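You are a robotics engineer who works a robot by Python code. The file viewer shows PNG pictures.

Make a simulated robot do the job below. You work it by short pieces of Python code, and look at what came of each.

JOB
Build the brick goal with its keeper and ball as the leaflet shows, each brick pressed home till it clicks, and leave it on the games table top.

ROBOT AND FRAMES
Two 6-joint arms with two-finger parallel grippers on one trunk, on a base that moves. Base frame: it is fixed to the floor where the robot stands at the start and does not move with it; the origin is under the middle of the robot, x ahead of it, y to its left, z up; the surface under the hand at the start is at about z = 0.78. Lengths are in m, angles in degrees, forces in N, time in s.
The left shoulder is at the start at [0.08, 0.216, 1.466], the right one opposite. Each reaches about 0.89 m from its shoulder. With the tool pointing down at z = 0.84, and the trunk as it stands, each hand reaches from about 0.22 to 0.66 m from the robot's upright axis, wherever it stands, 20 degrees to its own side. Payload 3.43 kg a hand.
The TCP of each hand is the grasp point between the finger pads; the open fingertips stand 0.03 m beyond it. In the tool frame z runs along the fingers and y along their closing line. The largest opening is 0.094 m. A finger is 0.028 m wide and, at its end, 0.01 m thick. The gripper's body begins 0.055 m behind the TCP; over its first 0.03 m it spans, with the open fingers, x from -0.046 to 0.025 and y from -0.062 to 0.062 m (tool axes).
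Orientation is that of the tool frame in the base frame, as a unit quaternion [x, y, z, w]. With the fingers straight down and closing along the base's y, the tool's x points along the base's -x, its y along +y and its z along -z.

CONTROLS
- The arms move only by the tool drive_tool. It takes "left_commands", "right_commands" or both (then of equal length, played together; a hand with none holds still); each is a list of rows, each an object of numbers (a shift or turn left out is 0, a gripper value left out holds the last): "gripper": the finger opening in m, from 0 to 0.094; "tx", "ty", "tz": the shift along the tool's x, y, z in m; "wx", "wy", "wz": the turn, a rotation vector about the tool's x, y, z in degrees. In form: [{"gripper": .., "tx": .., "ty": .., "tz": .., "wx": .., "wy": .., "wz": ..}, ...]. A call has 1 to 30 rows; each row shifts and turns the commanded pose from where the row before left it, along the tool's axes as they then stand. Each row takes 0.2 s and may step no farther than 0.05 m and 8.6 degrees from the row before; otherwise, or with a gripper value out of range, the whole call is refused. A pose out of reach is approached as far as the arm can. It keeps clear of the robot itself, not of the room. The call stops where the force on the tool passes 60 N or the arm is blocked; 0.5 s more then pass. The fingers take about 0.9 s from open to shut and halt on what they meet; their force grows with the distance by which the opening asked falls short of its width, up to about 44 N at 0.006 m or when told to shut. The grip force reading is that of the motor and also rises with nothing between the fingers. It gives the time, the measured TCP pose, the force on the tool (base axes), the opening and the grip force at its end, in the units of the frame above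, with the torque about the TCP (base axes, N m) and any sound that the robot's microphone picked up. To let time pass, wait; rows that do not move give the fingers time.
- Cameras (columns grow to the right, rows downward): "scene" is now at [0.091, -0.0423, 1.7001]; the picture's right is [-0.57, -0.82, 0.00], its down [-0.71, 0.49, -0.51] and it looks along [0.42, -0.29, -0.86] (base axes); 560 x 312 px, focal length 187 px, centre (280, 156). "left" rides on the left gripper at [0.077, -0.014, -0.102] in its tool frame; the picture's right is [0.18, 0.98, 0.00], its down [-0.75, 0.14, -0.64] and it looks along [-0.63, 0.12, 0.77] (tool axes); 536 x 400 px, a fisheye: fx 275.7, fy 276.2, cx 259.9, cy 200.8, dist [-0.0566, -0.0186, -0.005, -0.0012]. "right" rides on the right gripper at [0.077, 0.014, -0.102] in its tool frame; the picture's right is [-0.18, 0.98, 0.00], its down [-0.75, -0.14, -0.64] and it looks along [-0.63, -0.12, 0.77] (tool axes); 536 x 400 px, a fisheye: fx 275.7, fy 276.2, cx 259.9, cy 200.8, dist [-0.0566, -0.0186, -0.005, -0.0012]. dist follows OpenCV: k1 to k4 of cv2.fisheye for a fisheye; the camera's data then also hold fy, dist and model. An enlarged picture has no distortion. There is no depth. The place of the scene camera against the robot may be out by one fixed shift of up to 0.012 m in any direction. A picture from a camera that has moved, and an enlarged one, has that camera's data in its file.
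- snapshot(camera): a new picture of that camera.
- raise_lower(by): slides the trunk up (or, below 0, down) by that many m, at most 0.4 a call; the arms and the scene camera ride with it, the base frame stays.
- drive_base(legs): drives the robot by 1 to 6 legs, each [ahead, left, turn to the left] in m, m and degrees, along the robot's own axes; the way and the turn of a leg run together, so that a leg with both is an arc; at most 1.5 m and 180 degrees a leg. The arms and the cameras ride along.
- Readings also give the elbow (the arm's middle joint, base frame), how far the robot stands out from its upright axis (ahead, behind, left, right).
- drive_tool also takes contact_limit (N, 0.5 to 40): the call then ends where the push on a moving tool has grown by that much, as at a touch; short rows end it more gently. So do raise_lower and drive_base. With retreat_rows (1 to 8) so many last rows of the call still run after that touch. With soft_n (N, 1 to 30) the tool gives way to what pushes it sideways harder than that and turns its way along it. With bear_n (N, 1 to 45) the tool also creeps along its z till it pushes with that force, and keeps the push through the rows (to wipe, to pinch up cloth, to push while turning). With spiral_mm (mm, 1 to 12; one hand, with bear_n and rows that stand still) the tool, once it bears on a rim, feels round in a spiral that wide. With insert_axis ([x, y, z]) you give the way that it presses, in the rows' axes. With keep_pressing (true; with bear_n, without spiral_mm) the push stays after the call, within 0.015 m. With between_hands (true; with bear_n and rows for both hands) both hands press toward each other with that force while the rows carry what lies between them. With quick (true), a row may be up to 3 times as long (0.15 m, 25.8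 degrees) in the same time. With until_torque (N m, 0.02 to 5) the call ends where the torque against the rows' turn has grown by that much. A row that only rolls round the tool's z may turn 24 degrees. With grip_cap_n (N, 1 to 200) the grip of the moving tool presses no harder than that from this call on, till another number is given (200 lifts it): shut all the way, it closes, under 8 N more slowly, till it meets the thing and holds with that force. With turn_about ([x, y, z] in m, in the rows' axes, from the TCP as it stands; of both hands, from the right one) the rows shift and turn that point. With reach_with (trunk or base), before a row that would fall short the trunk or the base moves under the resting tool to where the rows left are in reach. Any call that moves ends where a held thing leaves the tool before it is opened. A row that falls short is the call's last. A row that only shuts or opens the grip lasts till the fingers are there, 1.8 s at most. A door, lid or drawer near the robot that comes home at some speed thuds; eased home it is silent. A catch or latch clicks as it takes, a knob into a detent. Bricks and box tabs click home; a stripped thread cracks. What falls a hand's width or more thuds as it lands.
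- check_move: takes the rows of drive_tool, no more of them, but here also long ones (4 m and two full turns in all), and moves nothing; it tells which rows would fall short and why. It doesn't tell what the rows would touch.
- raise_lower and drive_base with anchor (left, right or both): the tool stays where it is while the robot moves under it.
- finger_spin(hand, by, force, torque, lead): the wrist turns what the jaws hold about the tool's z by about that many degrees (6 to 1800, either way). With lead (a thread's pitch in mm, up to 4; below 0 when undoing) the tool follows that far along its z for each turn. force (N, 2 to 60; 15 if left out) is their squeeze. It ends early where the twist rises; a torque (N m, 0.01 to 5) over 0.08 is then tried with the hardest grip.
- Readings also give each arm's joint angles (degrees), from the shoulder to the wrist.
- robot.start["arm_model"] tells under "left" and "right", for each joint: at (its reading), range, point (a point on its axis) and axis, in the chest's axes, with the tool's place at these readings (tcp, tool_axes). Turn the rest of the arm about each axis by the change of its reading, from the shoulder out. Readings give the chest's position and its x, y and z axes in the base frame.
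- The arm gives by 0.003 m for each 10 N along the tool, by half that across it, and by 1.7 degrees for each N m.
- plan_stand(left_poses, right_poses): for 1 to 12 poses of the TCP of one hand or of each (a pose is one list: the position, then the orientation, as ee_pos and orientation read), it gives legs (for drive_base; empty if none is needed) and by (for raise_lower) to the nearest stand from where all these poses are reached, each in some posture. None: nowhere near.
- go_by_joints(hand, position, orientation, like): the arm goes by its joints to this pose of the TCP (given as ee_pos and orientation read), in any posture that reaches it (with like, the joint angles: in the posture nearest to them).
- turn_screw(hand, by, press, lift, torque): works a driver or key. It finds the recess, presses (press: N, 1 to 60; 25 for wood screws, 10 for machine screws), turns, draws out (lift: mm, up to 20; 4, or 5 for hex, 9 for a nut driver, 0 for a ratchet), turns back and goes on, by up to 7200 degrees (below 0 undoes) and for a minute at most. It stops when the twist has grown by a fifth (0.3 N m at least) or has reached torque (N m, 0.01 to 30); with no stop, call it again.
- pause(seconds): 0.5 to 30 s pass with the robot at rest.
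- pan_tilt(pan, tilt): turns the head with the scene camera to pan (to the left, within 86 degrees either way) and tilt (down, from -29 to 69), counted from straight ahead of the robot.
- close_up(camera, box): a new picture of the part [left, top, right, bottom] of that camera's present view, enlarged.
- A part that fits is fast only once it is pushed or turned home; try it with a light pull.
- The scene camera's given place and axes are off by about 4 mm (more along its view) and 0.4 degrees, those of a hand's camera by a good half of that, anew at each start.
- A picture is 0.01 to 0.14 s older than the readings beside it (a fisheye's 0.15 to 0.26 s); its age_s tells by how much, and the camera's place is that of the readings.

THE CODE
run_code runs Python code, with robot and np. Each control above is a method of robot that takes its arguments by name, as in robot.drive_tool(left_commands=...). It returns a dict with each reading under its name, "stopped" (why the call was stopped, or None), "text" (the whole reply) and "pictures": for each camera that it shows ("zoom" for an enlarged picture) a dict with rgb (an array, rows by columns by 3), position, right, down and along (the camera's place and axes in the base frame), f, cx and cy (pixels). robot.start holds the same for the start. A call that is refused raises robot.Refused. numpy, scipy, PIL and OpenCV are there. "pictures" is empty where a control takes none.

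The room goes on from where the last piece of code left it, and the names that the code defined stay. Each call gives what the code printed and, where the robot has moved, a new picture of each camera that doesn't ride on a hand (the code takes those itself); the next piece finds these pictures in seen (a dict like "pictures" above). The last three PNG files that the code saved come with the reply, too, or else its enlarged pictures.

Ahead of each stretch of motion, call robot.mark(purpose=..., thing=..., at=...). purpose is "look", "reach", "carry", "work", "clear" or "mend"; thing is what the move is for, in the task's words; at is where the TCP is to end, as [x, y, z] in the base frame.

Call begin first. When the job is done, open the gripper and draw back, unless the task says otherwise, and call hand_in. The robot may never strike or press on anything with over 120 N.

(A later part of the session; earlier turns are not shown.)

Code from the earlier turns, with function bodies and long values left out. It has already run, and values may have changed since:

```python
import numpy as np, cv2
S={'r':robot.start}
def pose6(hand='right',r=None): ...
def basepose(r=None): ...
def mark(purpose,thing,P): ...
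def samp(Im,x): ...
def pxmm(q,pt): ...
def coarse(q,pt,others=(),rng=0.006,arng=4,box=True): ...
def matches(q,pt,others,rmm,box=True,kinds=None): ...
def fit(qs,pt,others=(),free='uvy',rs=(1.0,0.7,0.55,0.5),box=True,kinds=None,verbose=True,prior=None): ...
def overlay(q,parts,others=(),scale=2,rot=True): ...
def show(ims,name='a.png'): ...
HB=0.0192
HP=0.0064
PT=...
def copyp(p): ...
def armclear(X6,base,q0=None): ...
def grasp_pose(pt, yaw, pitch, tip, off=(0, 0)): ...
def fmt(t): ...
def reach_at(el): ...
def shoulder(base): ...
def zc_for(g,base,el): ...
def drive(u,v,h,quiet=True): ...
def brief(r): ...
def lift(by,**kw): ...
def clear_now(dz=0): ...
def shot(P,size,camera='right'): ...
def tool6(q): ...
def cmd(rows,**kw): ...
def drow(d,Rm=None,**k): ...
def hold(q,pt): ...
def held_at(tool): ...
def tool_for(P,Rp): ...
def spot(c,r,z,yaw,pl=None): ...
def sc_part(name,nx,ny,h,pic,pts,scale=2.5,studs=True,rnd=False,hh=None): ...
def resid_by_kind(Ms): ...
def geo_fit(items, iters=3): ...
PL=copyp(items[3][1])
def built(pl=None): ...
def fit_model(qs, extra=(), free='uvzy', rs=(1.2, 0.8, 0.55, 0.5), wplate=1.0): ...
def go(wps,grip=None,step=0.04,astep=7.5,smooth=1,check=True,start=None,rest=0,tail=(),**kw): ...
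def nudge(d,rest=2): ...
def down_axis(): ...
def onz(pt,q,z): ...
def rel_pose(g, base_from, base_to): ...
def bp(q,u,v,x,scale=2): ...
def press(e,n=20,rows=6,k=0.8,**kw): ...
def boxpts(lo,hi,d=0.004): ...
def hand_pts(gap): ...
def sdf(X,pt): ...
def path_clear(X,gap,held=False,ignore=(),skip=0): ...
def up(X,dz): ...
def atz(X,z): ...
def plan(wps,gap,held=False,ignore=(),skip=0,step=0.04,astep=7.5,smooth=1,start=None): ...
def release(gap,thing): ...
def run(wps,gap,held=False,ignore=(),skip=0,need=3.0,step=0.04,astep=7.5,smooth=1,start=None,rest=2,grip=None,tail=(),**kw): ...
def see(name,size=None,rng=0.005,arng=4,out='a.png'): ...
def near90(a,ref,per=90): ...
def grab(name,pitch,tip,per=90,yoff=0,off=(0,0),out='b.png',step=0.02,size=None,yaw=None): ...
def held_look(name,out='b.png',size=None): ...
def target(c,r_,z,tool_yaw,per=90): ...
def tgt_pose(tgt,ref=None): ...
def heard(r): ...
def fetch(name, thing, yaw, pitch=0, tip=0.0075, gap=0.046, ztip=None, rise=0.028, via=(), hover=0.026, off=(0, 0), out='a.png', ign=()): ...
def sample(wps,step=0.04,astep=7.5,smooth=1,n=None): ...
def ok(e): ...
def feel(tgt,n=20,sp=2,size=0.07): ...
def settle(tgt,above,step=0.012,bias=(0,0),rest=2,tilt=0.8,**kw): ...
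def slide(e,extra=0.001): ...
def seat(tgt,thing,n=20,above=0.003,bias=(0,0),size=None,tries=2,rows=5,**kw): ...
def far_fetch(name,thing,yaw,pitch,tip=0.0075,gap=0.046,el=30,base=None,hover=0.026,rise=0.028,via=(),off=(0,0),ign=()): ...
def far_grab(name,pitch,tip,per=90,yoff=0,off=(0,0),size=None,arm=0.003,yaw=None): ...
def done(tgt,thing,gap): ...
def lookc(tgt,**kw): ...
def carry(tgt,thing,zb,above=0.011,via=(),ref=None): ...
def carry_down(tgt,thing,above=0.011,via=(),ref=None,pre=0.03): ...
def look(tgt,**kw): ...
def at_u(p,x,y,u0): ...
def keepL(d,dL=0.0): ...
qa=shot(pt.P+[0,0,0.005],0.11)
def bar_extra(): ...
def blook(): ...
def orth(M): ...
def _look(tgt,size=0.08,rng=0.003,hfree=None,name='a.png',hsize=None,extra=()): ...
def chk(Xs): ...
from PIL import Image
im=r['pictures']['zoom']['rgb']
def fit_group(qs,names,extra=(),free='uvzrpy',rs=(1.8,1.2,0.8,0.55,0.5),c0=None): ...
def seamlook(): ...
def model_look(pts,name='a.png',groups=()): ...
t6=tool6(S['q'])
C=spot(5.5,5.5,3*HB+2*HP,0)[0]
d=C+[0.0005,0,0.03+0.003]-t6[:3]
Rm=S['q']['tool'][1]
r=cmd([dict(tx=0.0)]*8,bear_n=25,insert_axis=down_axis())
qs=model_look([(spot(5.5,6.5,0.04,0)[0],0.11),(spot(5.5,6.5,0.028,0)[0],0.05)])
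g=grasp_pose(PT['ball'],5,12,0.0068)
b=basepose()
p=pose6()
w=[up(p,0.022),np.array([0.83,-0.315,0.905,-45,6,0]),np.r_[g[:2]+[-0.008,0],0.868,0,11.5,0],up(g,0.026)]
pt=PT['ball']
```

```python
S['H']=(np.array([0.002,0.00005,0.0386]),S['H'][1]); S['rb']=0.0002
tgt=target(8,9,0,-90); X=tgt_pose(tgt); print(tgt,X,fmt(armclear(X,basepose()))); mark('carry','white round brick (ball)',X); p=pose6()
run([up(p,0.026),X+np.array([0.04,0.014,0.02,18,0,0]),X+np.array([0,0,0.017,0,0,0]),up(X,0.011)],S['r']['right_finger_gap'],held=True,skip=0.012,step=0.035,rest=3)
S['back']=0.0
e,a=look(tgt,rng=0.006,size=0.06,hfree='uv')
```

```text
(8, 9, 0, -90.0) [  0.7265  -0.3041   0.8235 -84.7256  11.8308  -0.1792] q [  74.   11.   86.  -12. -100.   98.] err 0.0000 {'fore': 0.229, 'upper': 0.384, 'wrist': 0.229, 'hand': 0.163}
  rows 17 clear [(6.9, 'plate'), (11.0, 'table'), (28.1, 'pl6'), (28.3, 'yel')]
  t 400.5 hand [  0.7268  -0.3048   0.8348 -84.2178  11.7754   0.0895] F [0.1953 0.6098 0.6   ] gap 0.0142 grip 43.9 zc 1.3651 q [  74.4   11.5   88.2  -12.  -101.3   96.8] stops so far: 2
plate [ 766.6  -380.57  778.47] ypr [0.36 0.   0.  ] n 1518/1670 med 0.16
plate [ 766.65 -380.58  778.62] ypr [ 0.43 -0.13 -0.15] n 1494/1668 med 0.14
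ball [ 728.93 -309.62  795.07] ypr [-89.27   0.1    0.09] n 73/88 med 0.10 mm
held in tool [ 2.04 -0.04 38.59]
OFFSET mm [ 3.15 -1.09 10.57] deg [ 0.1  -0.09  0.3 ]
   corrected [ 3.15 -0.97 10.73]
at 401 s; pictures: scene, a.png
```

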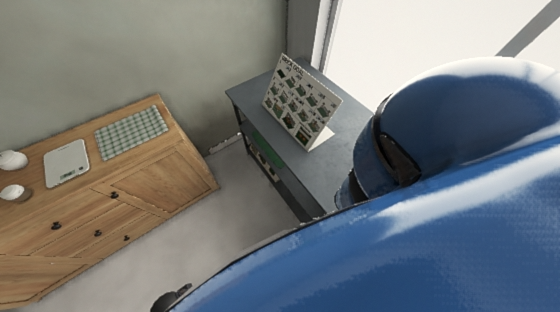

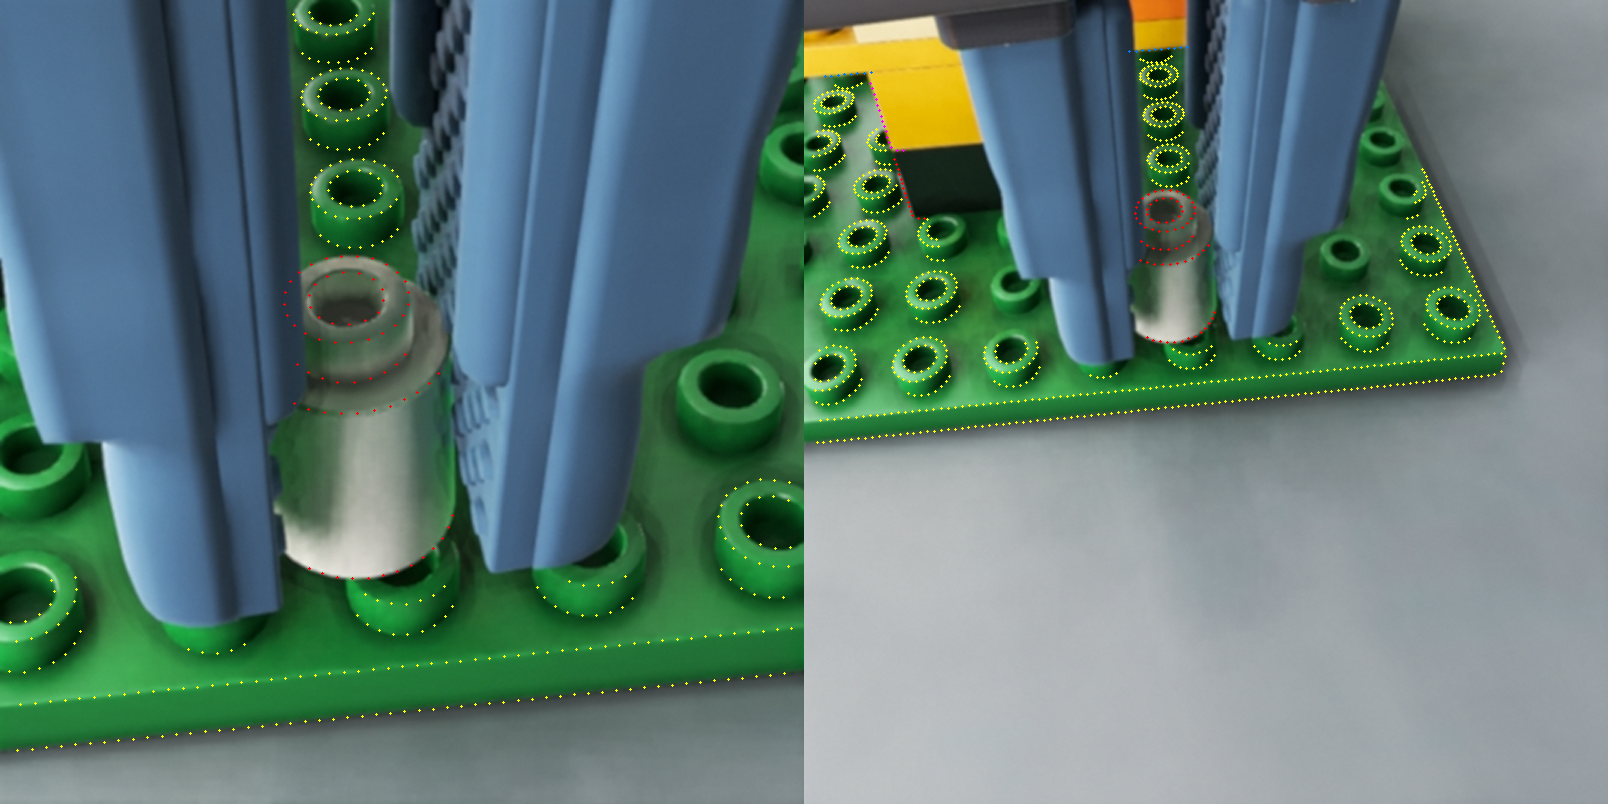

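```python
mark('work','white round brick (ball)',tgt_pose(tgt))
settle(tgt,0.0028,step=0.005,rest=3)
e,a=look(tgt,size=0.06,hfree='uv',name='c.png'); print(S['r'].get('right_mean force'))
```

```text
t 402.0 hand [  0.7251  -0.3029   0.8273 -84.2178  11.7754   0.0895] F [ 0.5436 -0.8629  0.9   ] gap 0.0142 grip 44.2 zc 1.3651 q [  74.1   10.9   87.8  -11.9 -100.3   97.3] stops so far: 2
plate [ 766.57 -381.18  780.1 ] ypr [0.47 0.   0.  ] n 1200/1381 med 0.17
plate [ 766.69 -381.13  780.15] ypr [ 0.61 -0.22  0.  ] n 1208/1377 med 0.17
ball [ 724.61 -309.14  789.69] ypr [-89.14  -0.02   0.05] n 71/88 med 0.15 mm
held in tool [ 2.03 -0.04 38.59]
OFFSET mm [-0.81  0.43  3.27] deg [-0.02 -0.05  0.25]
   corrected [-0.81  0.57  3.42]
[0.49, 0.19, 0.5]
at 402 s; pictures: scene, c.png
```

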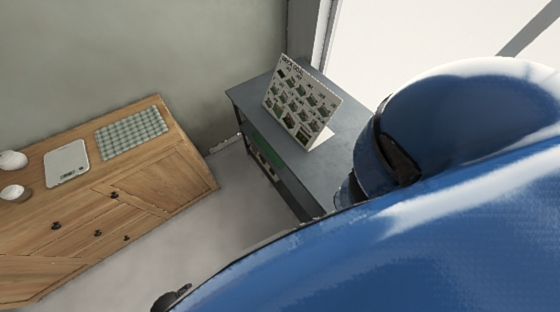

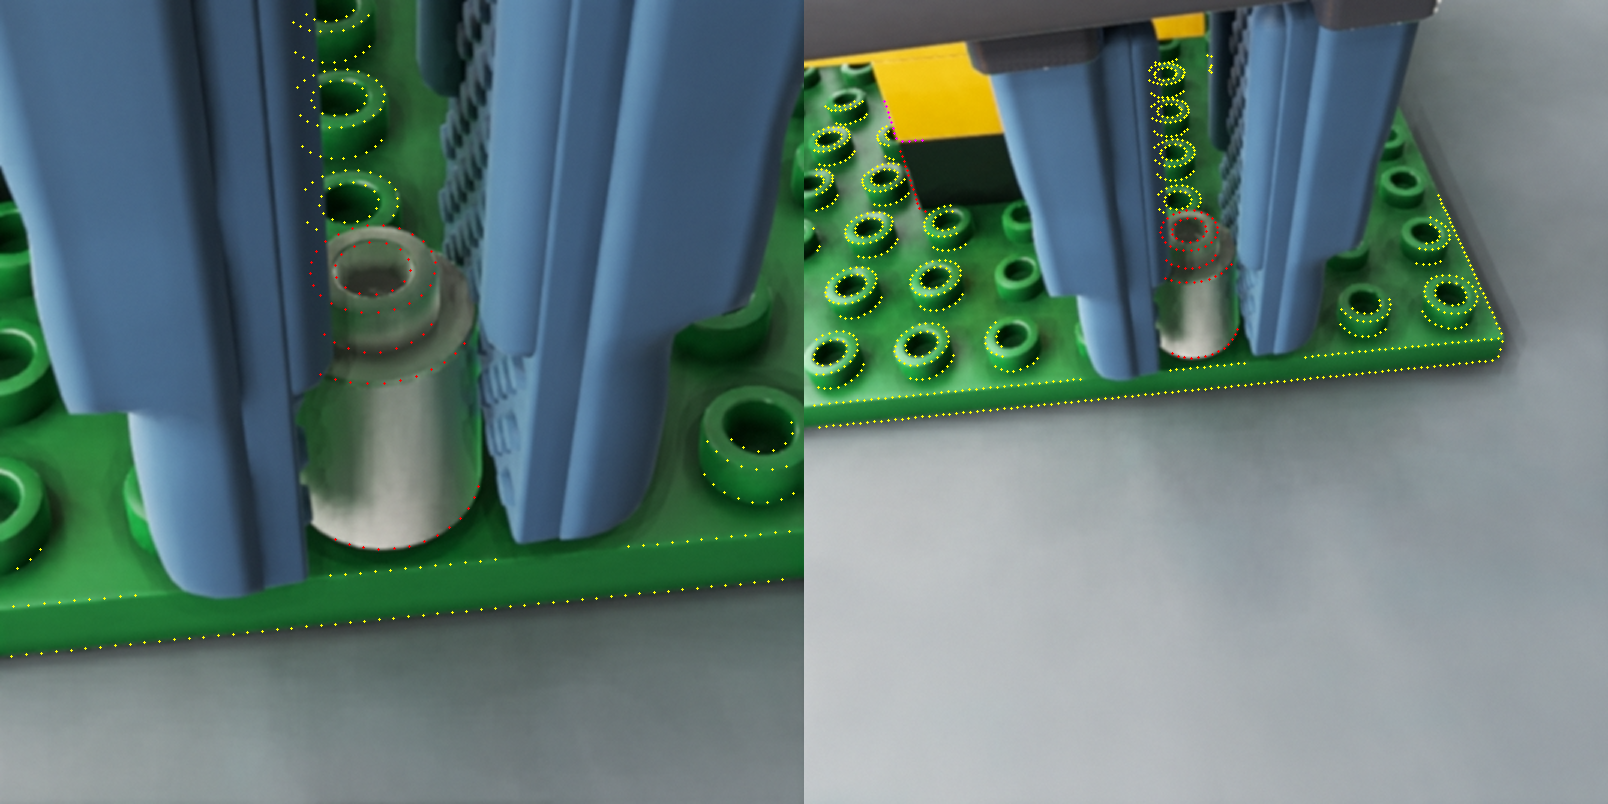

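```python
cmd([drow([-e[0],-e[1],-0.0003],S['q']['tool'][1])]+[dict(tx=0.0)]*2)
e,a=look(tgt,size=0.06,hfree='uv',name='c.png')
if np.hypot(e[0],e[1])<0.0006:
    r=press([0,0,0],n=8,rows=6); S['click']='click' in heard(r)
    e,a=look(tgt,size=0.06,hfree='uv',name='c.png'); print(ok(e),r.get('right_mean force'))
```

```text
t 402.8 hand [  0.7261  -0.3029   0.8269 -84.3103  11.7825   0.0991] F [ 0.1342 -0.9121  0.1   ] gap 0.0142 grip 44.1 zc 1.3651 q [  74.1   11.1   87.5  -11.9 -100.2   97.3] stops so far: 2
plate [ 766.58 -380.39  779.64] ypr [0.33 0.   0.  ] n 1204/1360 med 0.16
plate [ 766.69 -380.35  779.81] ypr [ 0.47 -0.21 -0.11] n 1204/1358 med 0.16
ball [ 725.62 -307.83  789.  ] ypr [-89.25  -0.02   0.04] n 70/88 med 0.12 mm
held in tool [ 2.02 -0.03 38.6 ]
OFFSET mm [0.01 0.59 3.27] deg [-0.02 -0.04  0.28]
   corrected [0.01 0.73 3.42]
at 403 s; pictures: scene, c.png
```

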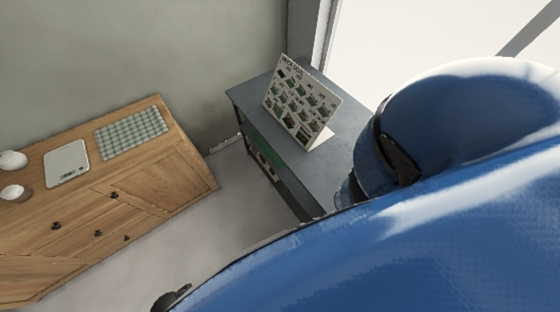

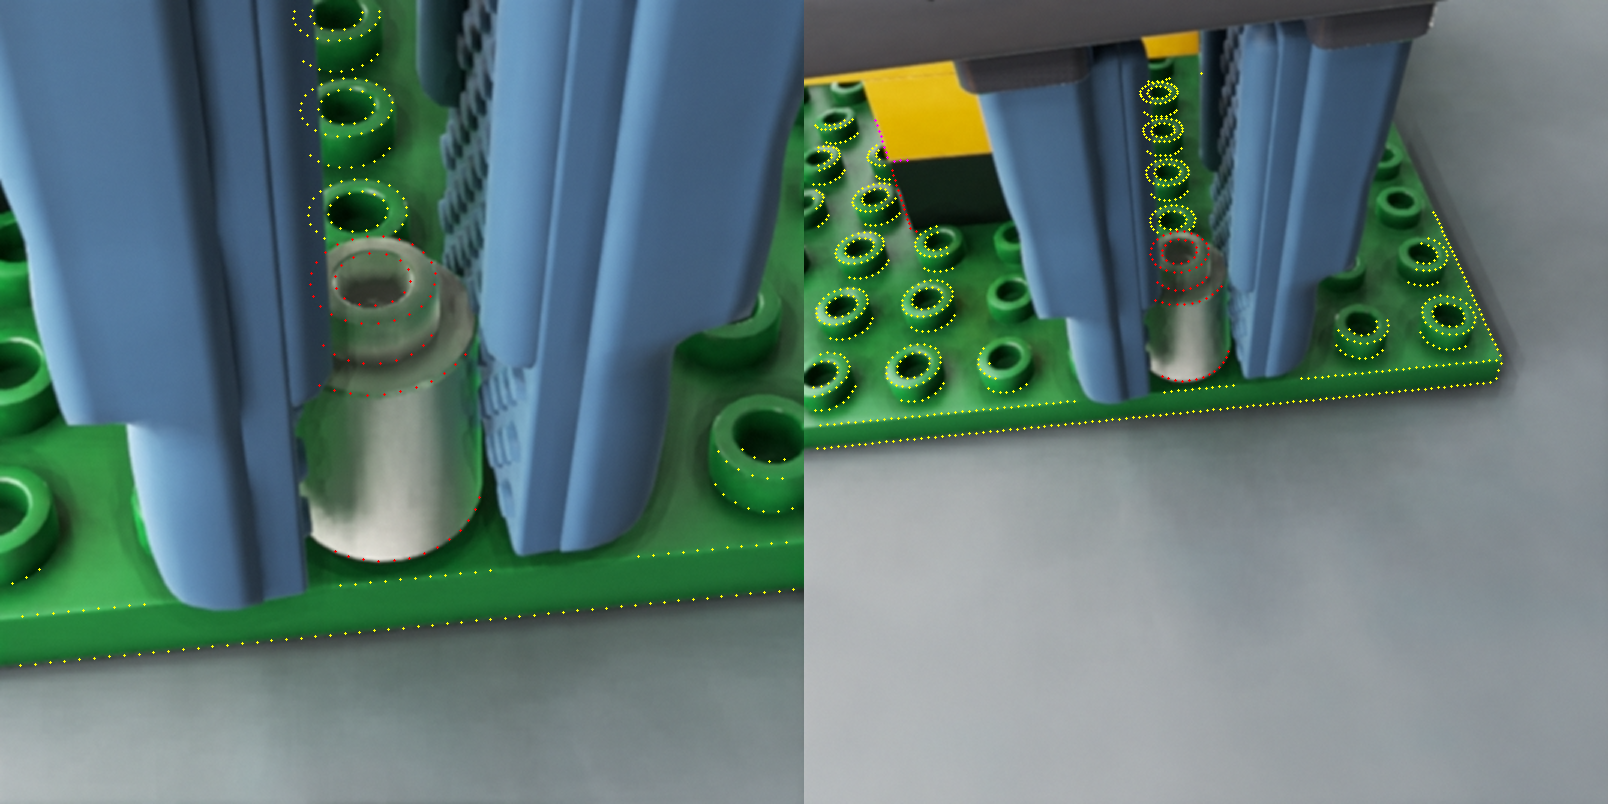

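```python
r=press([0,0.0004,0],n=8,rows=6,k=1.0); S['click']='click' in heard(r)
e,a=look(tgt,size=0.06,hfree='uv',name='c.png'); print(ok(e),r.get('right_mean force'))
```

```text
t 404.4 hand [  0.7261  -0.3027   0.8269 -84.3297  11.9209   0.2842] F [-0.5741  0.1019  6.3   ] gap 0.0142 grip 44.5 zc 1.3660 q [  74.    11.1   87.3  -12.1 -100.    97.4] stops so far: 2
plate [ 768.11 -380.48  779.24] ypr [0.28 0.   0.  ] n 1184/1347 med 0.17
plate [ 768.27 -380.39  779.47] ypr [ 0.5  -0.29 -0.12] n 1184/1344 med 0.16
ball [ 727.07 -307.93  788.55] ypr [-89.22  -0.12   0.16] n 68/88 med 0.10 mm
held in tool [ 2.01 -0.03 38.6 ]
OFFSET mm [0.09 0.55 3.22] deg [-0.11 -0.16  0.28]
   corrected [0.09 0.68 3.37]
False [-0.65, -0.3, 7.61]
at 404 s; pictures: scene, c.png
```

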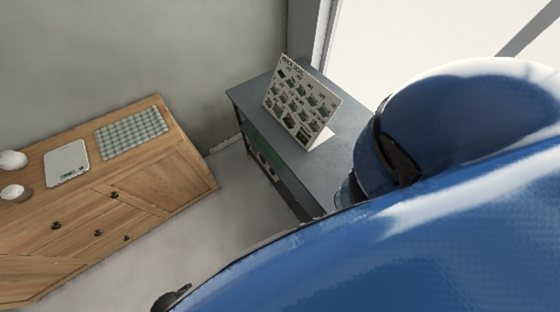

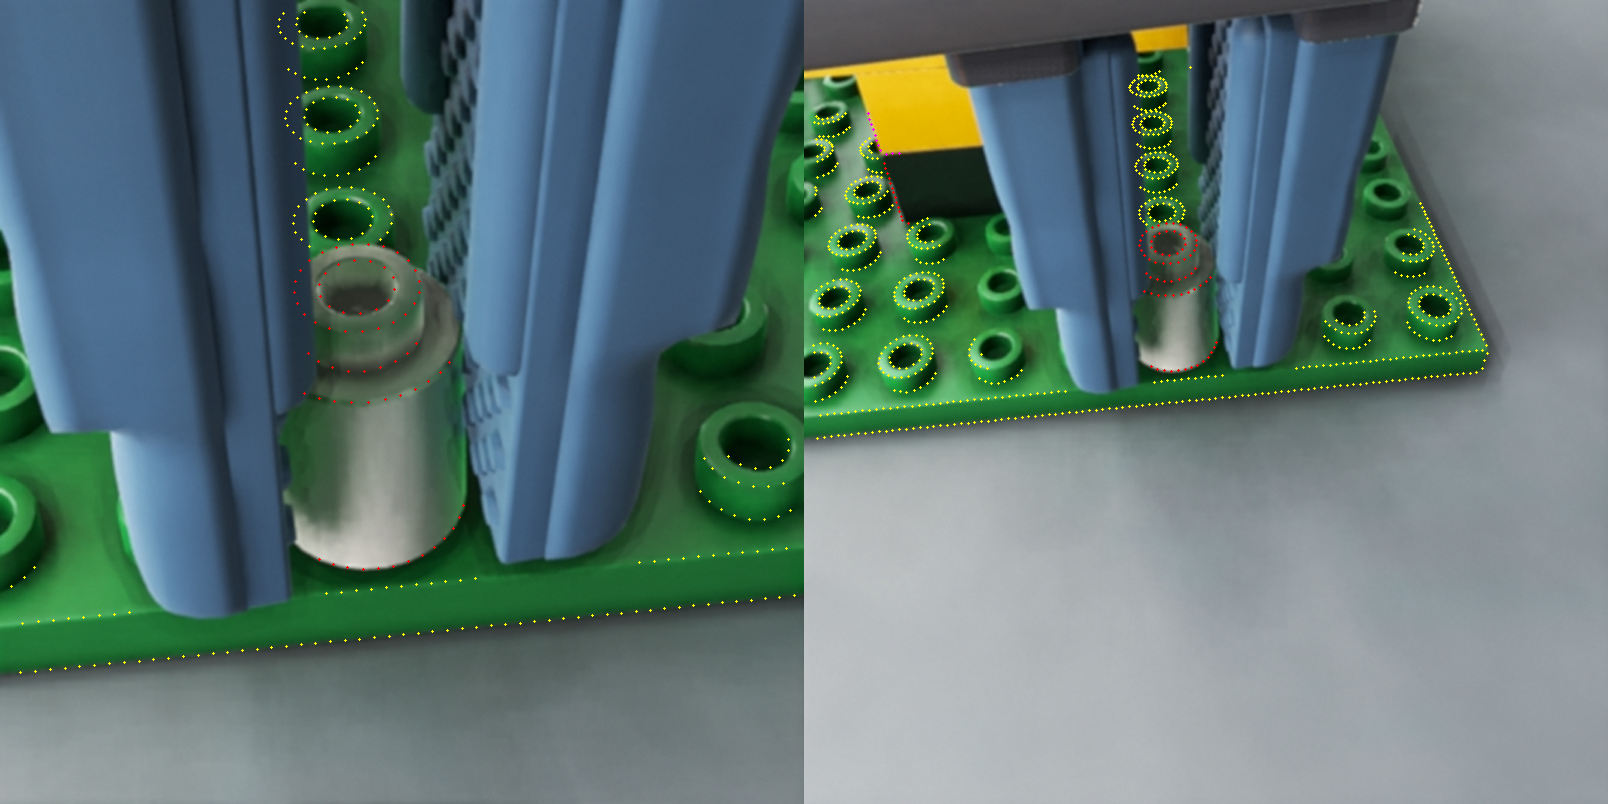

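```python
Rm=S['q']['tool'][1]
r=cmd([dict(tx=0.0)]*2+[drow([0,-0.00045,0],Rm)]*4+[dict(tx=0.0)]*2,bear_n=1.2,insert_axis=down_axis()); print(r.get('right_mean force'))
S['H']=(np.array([0.0025,0.0001,0.0378]),S['H'][1])
e,a=look(tgt,size=0.06,hfree='uv',name='c.png')
```

```text
t 406.2 hand [  0.7247  -0.3044   0.8258 -84.225   11.6849   0.1602] F [0.6267 0.8816 1.2   ] gap 0.0142 grip 44.1 zc 1.3666 q [  74.3   10.9   87.6  -11.9 -100.    97.1] stops so far: 2
[0.48, 0.27, 0.81]
plate [ 765.51 -381.11  779.38] ypr [0.3 0.  0. ] n 1325/1509 med 0.18
plate [ 765.67 -381.04  779.46] ypr [ 0.5  -0.27 -0.01] n 1325/1508 med 0.16
ball [ 724.35 -309.7   788.65] ypr [-89.23  -0.01   0.05] n 74/89 med 0.15 mm
held in tool [ 2.4   0.02 37.82]
OFFSET mm [-0.08 -0.32  3.  ] deg [-0.01 -0.05  0.27]
   corrected [-0.07 -0.19  3.15]
at 406 s; pictures: scene, c.png
```

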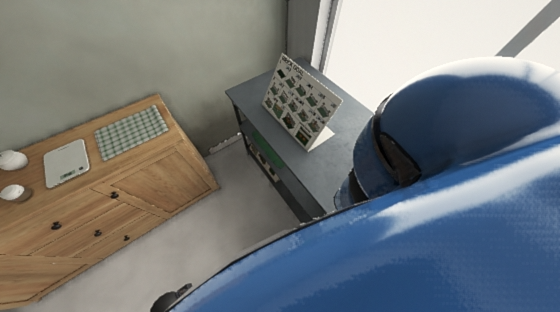

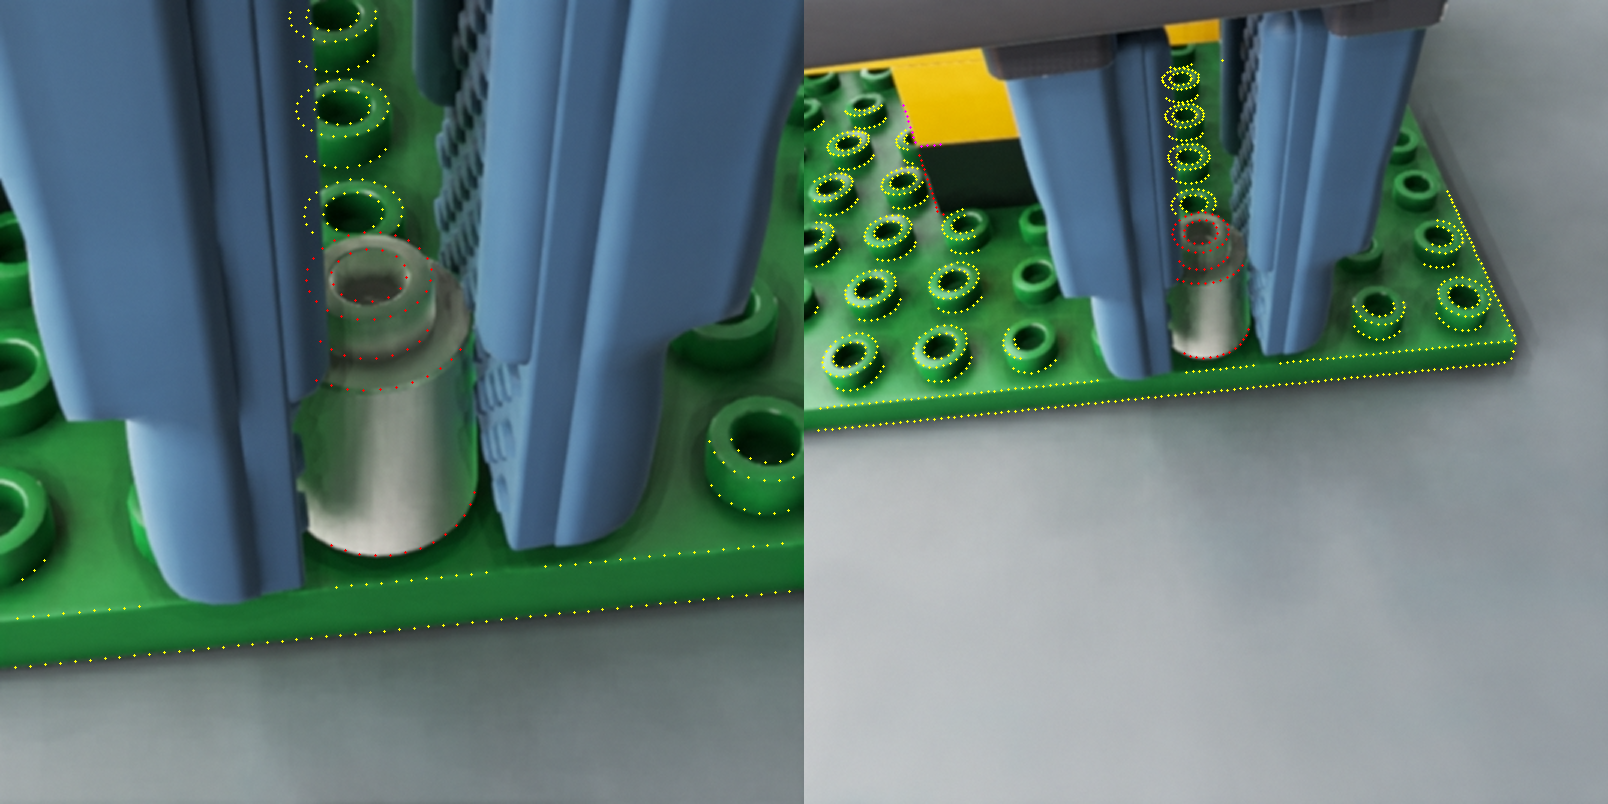

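```python
r=press([0,0,0],n=9,rows=6); S['click']='click' in heard(r)
e,a=look(tgt,size=0.06,hfree='uv',name='c.png'); print(ok(e),r.get('right_mean force'))
```

```text
t 407.8 hand [  0.726   -0.3046   0.8236 -84.3127  11.9423   0.1209] F [0.5469 0.53   9.9   ] gap 0.0142 grip 43.9 zc 1.3655 q [ 74.3  11.1  86.6 -12.  -99.3  97.3] heard: click stops so far: 2
plate [ 767.04 -381.51  779.92] ypr [0.23 0.   0.  ] n 1076/1221 med 0.17
plate [ 767.19 -381.38  780.18] ypr [ 0.44 -0.27 -0.12] n 1073/1220 med 0.17
ball [ 726.13 -309.92  785.71] ypr [-89.34  -0.04   0.08] n 74/87 med 0.14 mm
held in tool [ 2.31  0.18 37.84]
OFFSET mm [ 0.1  -0.49 -0.34] deg [-0.04 -0.08  0.22]
   corrected [ 0.1  -0.36 -0.19]
True [0.43, 0.05, 5.7]
at 408 s; pictures: scene, c.png
```

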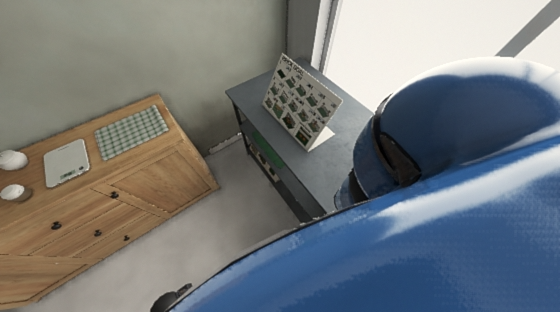

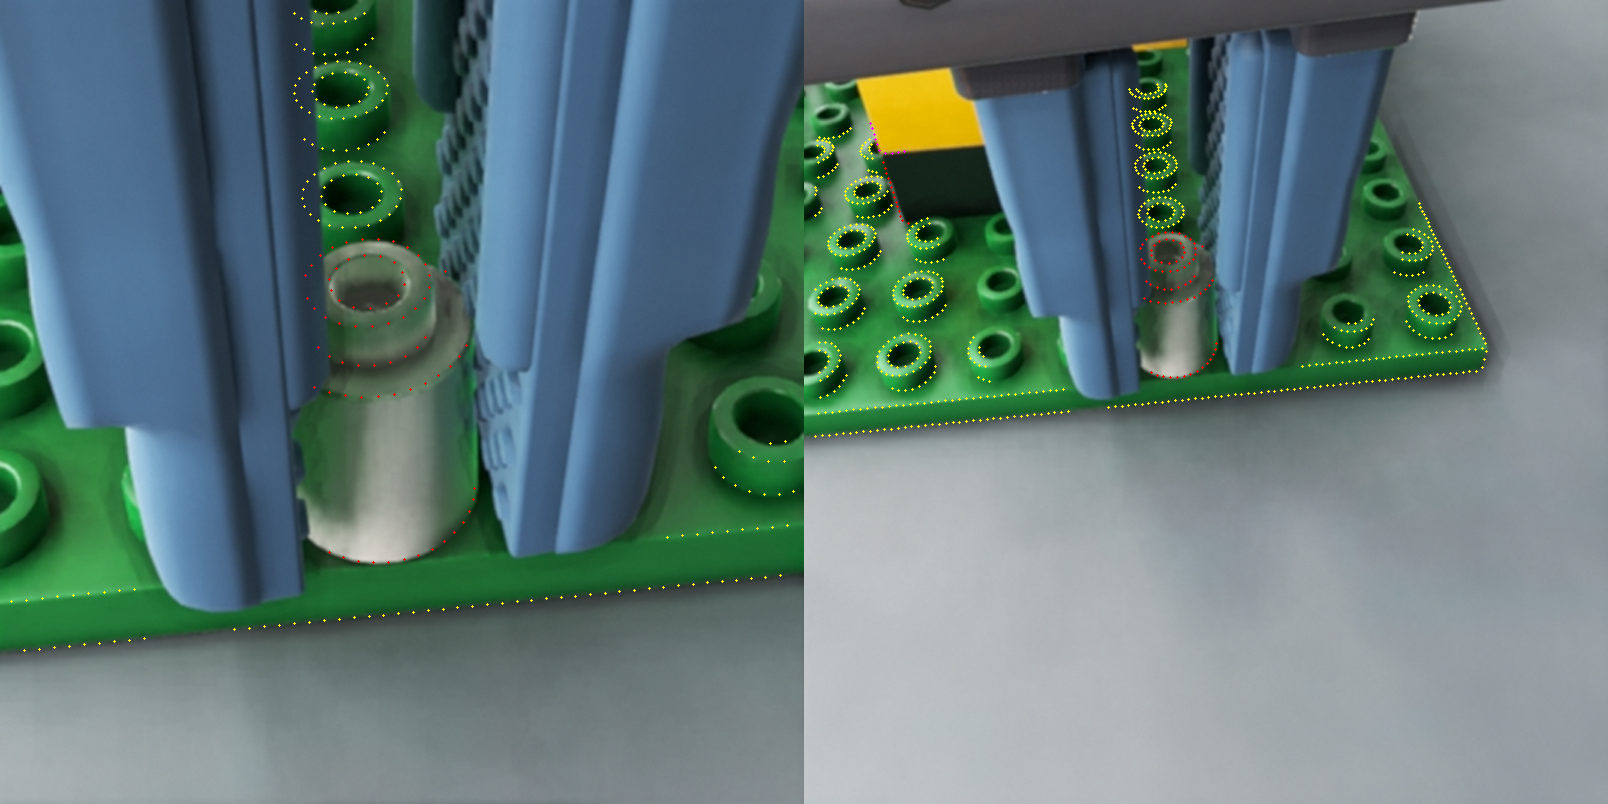

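```python
done(tgt,'white round brick (ball)',0.028); p=pose6()
Fp=np.array([0.766,-0.262,0.948,-90,40,0]); mark('clear','finished goal',Fp); print(fmt(armclear(Fp,basepose())))
run([p+np.array([0,0.003,0.03,0,0,0]),Fp],0.028,skip=0.002,need=1.5,grip=lambda i,n:0.094 if i>=4 else None,rest=4)
r=robot.snapshot(camera='right'); im=r['pictures']['right']['rgb']; Image.fromarray(im[::-1,::-1]).resize((1340,1000),Image.LANCZOS).save('a.png')
qa=shot(spot(5.5,4.5,0.035,0)[0],0.24); Image.fromarray(qa['rgb'][::-1,::-1]).resize((1200,1200),Image.LANCZOS).save('b.png')
```

```text
t 408.7 hand [  0.726   -0.3046   0.8236 -84.3103  11.7825   0.0991] F [0.1953 0.6098 0.5   ] gap 0.0142 grip 43.7 zc 1.3663 q [ 74.3  10.9  86.9 -12.  -99.5  97.3] stops so far: 2
q [  62.   27.   75.  -40. -115.  103.] err 0.0192 {'fore': 0.127, 'upper': 0.307, 'wrist': 0.133, 'hand': 0.112}
  rows 8 clear [(4.5, 'plate'), (4.9, 'ball'), (14.3, 'table'), (27.3, 'pl6')]
Traceback (most recent call last):
  File "code157", line 3, in <module>
    run([p+np.array([0,0.003,0.03,0,0,0]),Fp],0.028,skip=0.002,need=1.5,grip=lambda i,n:0.094 if i>=4 else None,rest=4)
    ~~~^^^^^^^^^^^^^^^^^^^^^^^^^^^^^^^^^^^^^^^^^^^^^^^^^^^^^^^^^^^^^^^^^^^^^^^^^^^^^^^^^^^^^^^^^^^^^^^^^^^^^^^^^^^^^^^^
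  File "code51", line 45, in run
    if 'every row is in reach' not in t: raise RuntimeError(t)
                                         ^^^^^^^^^^^^^^^^^^^^^
RuntimeError: right hand would fall short: row 7, 8, 9 (row 7: joint 5 at its end (1 is at the shoulder); short by 0.005 m and 1.0 degrees; the last pose is in reach with the trunk moved by 0.05 m; with reach_with the robot looks for a place from which the rows are in reach)
at 409 s; pictures: scene
```

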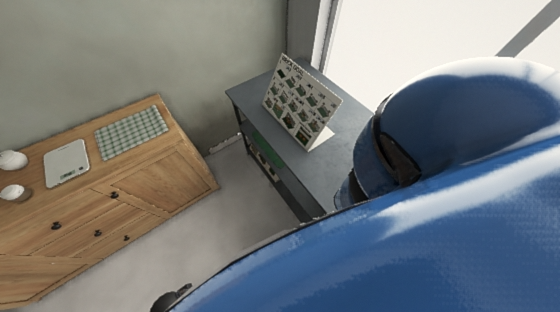

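```python
b=basepose(); print(fmt(armclear(Fp,list(b[:3])+[b[3]+0.06])),S['pre'])
cmd(S['pre']); S['pre']=[]; lift(0.06)
run([Fp],0.094,need=1.5,grip=lambda i,n:0.094,rest=4)
r=robot.snapshot(camera='right'); im=r['pictures']['right']['rgb']; Image.fromarray(im[::-1,::-1]).resize((1340,1000),Image.LANCZOS).save('a.png')
qa=shot(spot(5.5,4.5,0.035,0)[0],0.24); Image.fromarray(qa['rgb'][::-1,::-1]).resize((1200,1200),Image.LANCZOS).save('b.png')
```

```text
q [  61.   27.   67.  -37. -111.  109.] err 0.0000 {'fore': 0.131, 'upper': 0.327, 'wrist': 0.133, 'hand': 0.112} [{'gripper': 0.028}]
  t 409.5 hand [  0.7261  -0.3047   0.8232 -84.2728  11.5054  -0.2709] F [-1.0633 -0.299  -0.3   ] gap 0.0285 grip 0.0 zc 1.3663 q [ 74.5  11.1  86.7 -11.6 -99.7  97. ] stops so far: 2
  t 410.8 hand [  0.7266  -0.3049   0.8819 -84.2728  11.5054  -0.2709] F [-0.4042 -0.9037 -0.7   ] gap 0.0285 grip 0.0 zc 1.4253 q [ 74.5  11.2  86.5 -11.6 -99.6  97. ] stops so far: 2
  rows 6 clear [(29.3, 'tile'), (29.7, 'tan'), (33.1, 'or2'), (37.7, 'pl6')]
  t 412.9 hand [  0.7641  -0.2641   0.9483 -90.0736  40.1367  -0.06  ] F [ 0.2939 -0.2089  0.5   ] gap 0.0938 grip 0.1 zc 1.4254 q [  61.3   26.4   67.9  -37.7 -110.9  109.2] stops so far: 2
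at 413 s; pictures: scene, a.png, b.png
```

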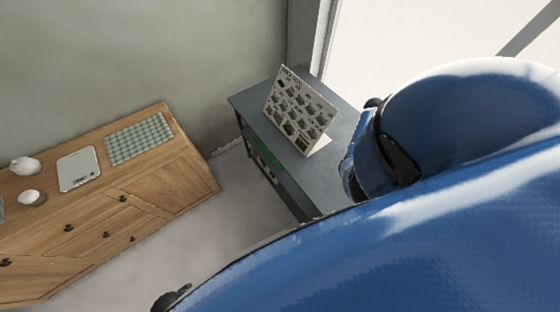

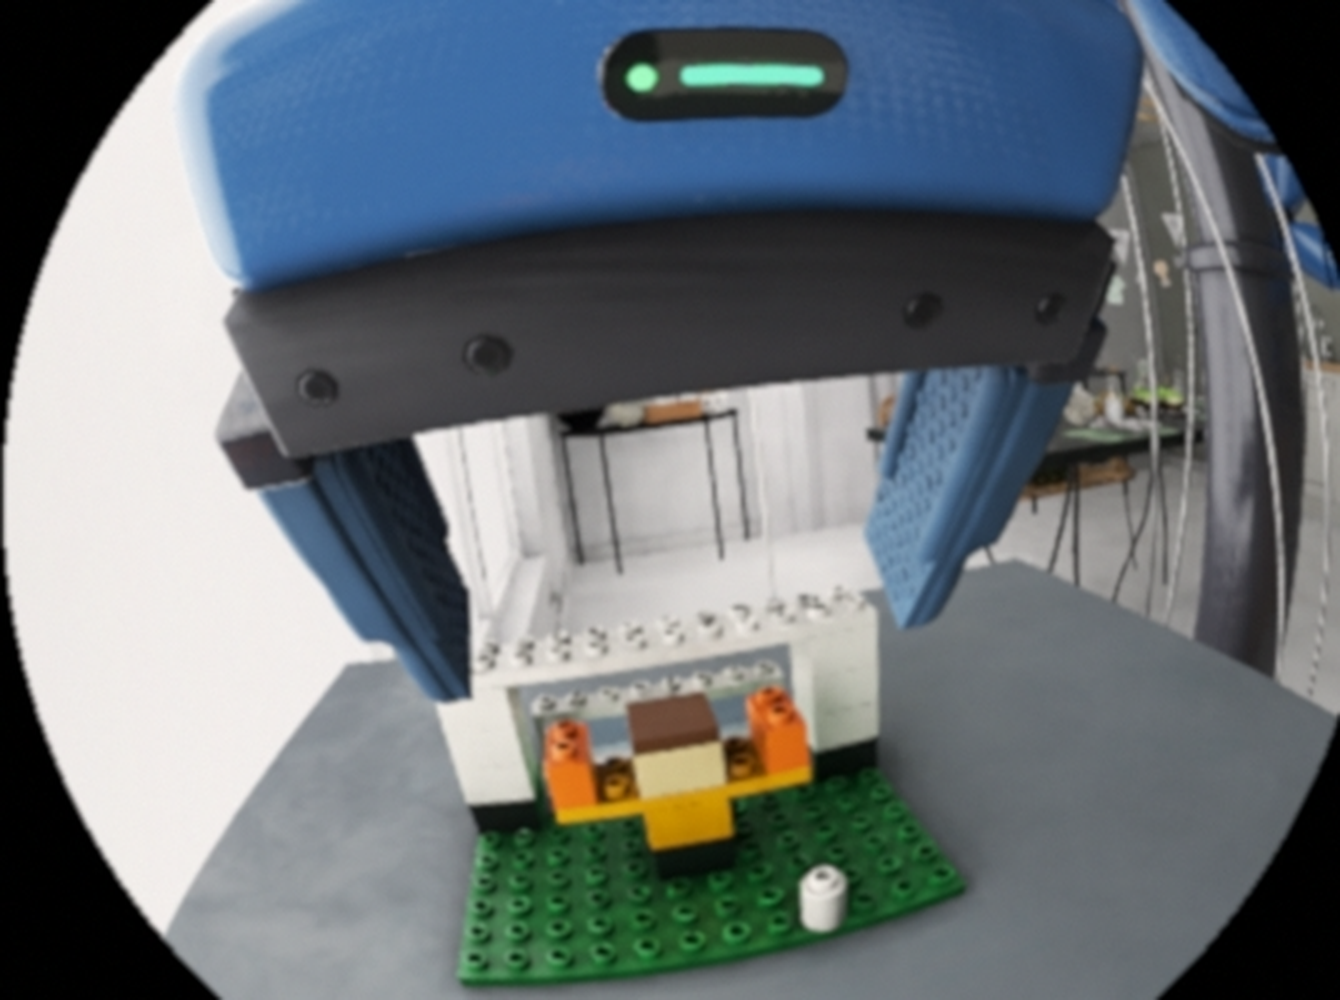

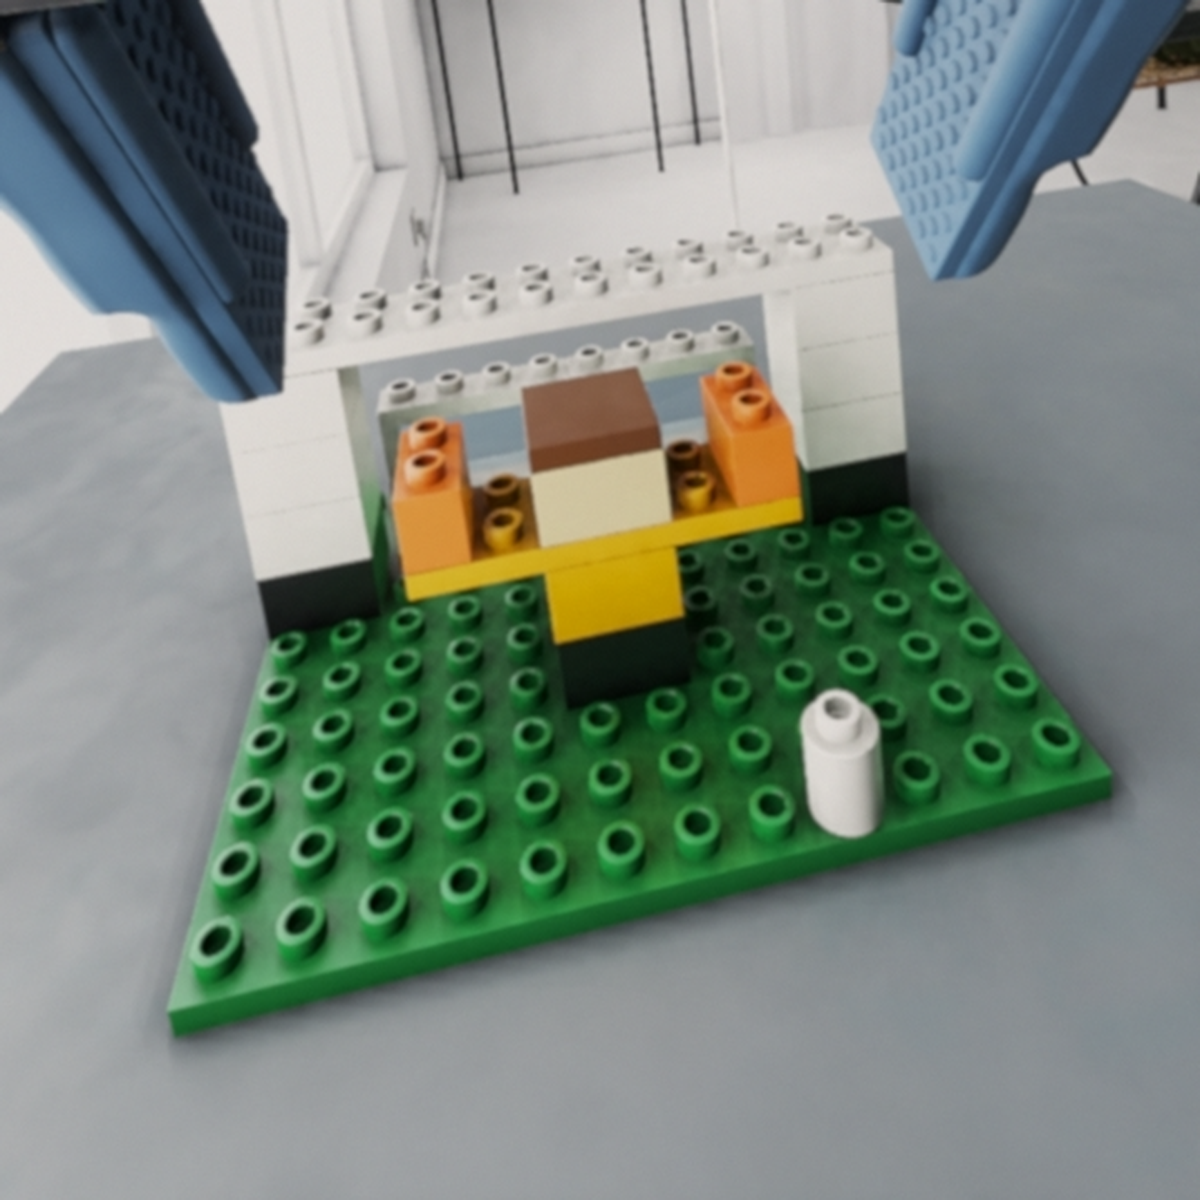

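```python
pts=[(spot(0.5,3.5,0.065,0)[0],0.062),(spot(10.5,3.5,0.065,0)[0],0.062),(spot(0.5,3.5,0.02,0)[0],0.062),(spot(10.5,3.5,0.02,0)[0],0.062),(spot(3.5,6.5,0.048,0)[0],0.055),(spot(7.5,6.5,0.048,0)[0],0.055),(spot(5.5,6.5,0.022,0)[0],0.06),(spot(8,9,0.008,0)[0],0.05)]
qs=model_look(pts)
ims=[q_['rgb'][::-1,::-1] for q_ in qs[1:]]
Image.fromarray(np.vstack([np.hstack(ims[0:2]),np.hstack(ims[2:4])])).resize((1400,1400),Image.LANCZOS).save('a.png')
Image.fromarray(np.vstack([np.hstack(ims[4:6]),np.hstack(ims[6:8])])).resize((1400,1400),Image.LANCZOS).save('b.png')
B={p.name:p for p in built()}
for n in B:
    p=copyp(B[n])
    try:
        fit(qs,p,[x for k,x in B.items() if k!=n],free='uz',verbose=False); print(n,np.round((p.P-B[n].P)*1000,2))
    except Exception as ex: print(n,'not seen')
```

```text
plate [ 767.76 -380.43  779.54] ypr [0.32 0.   0.  ] n 9125/10217 med 0.13
plate [ 767.79 -380.69  779.46] ypr [ 0.44 -0.13 -0.21] n 9097/10190 med 0.09
winA [-0.26  0.   -0.2 ]
winB [-0.04  0.   -0.2 ]
blk [-0.01  0.    0.33]
blk2 [-0.05  0.    0.3 ]
w4 [-0.06  0.    0.19]
w1 [-0.03  0.    0.16]
w2 [-0.09  0.   -0.05]
w7 [-0.02  0.   -0.03]
w3 [-0.1   0.   -0.09]
w6 [0.2  0.   0.08]
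bar [0.07 0.   0.16]
blk3 [-0.19  0.    0.46]
yel [0.16 0.   0.22]
pl6 [0.15 0.   0.16]
tan [0.22 0.   0.33]
tile [0.28 0.   0.14]
or2 [ 0.1   0.   -0.02]
or1 [0.24 0.   0.05]
ball [-0.09  0.    0.13]
at 413 s; pictures: a.png, b.png
```

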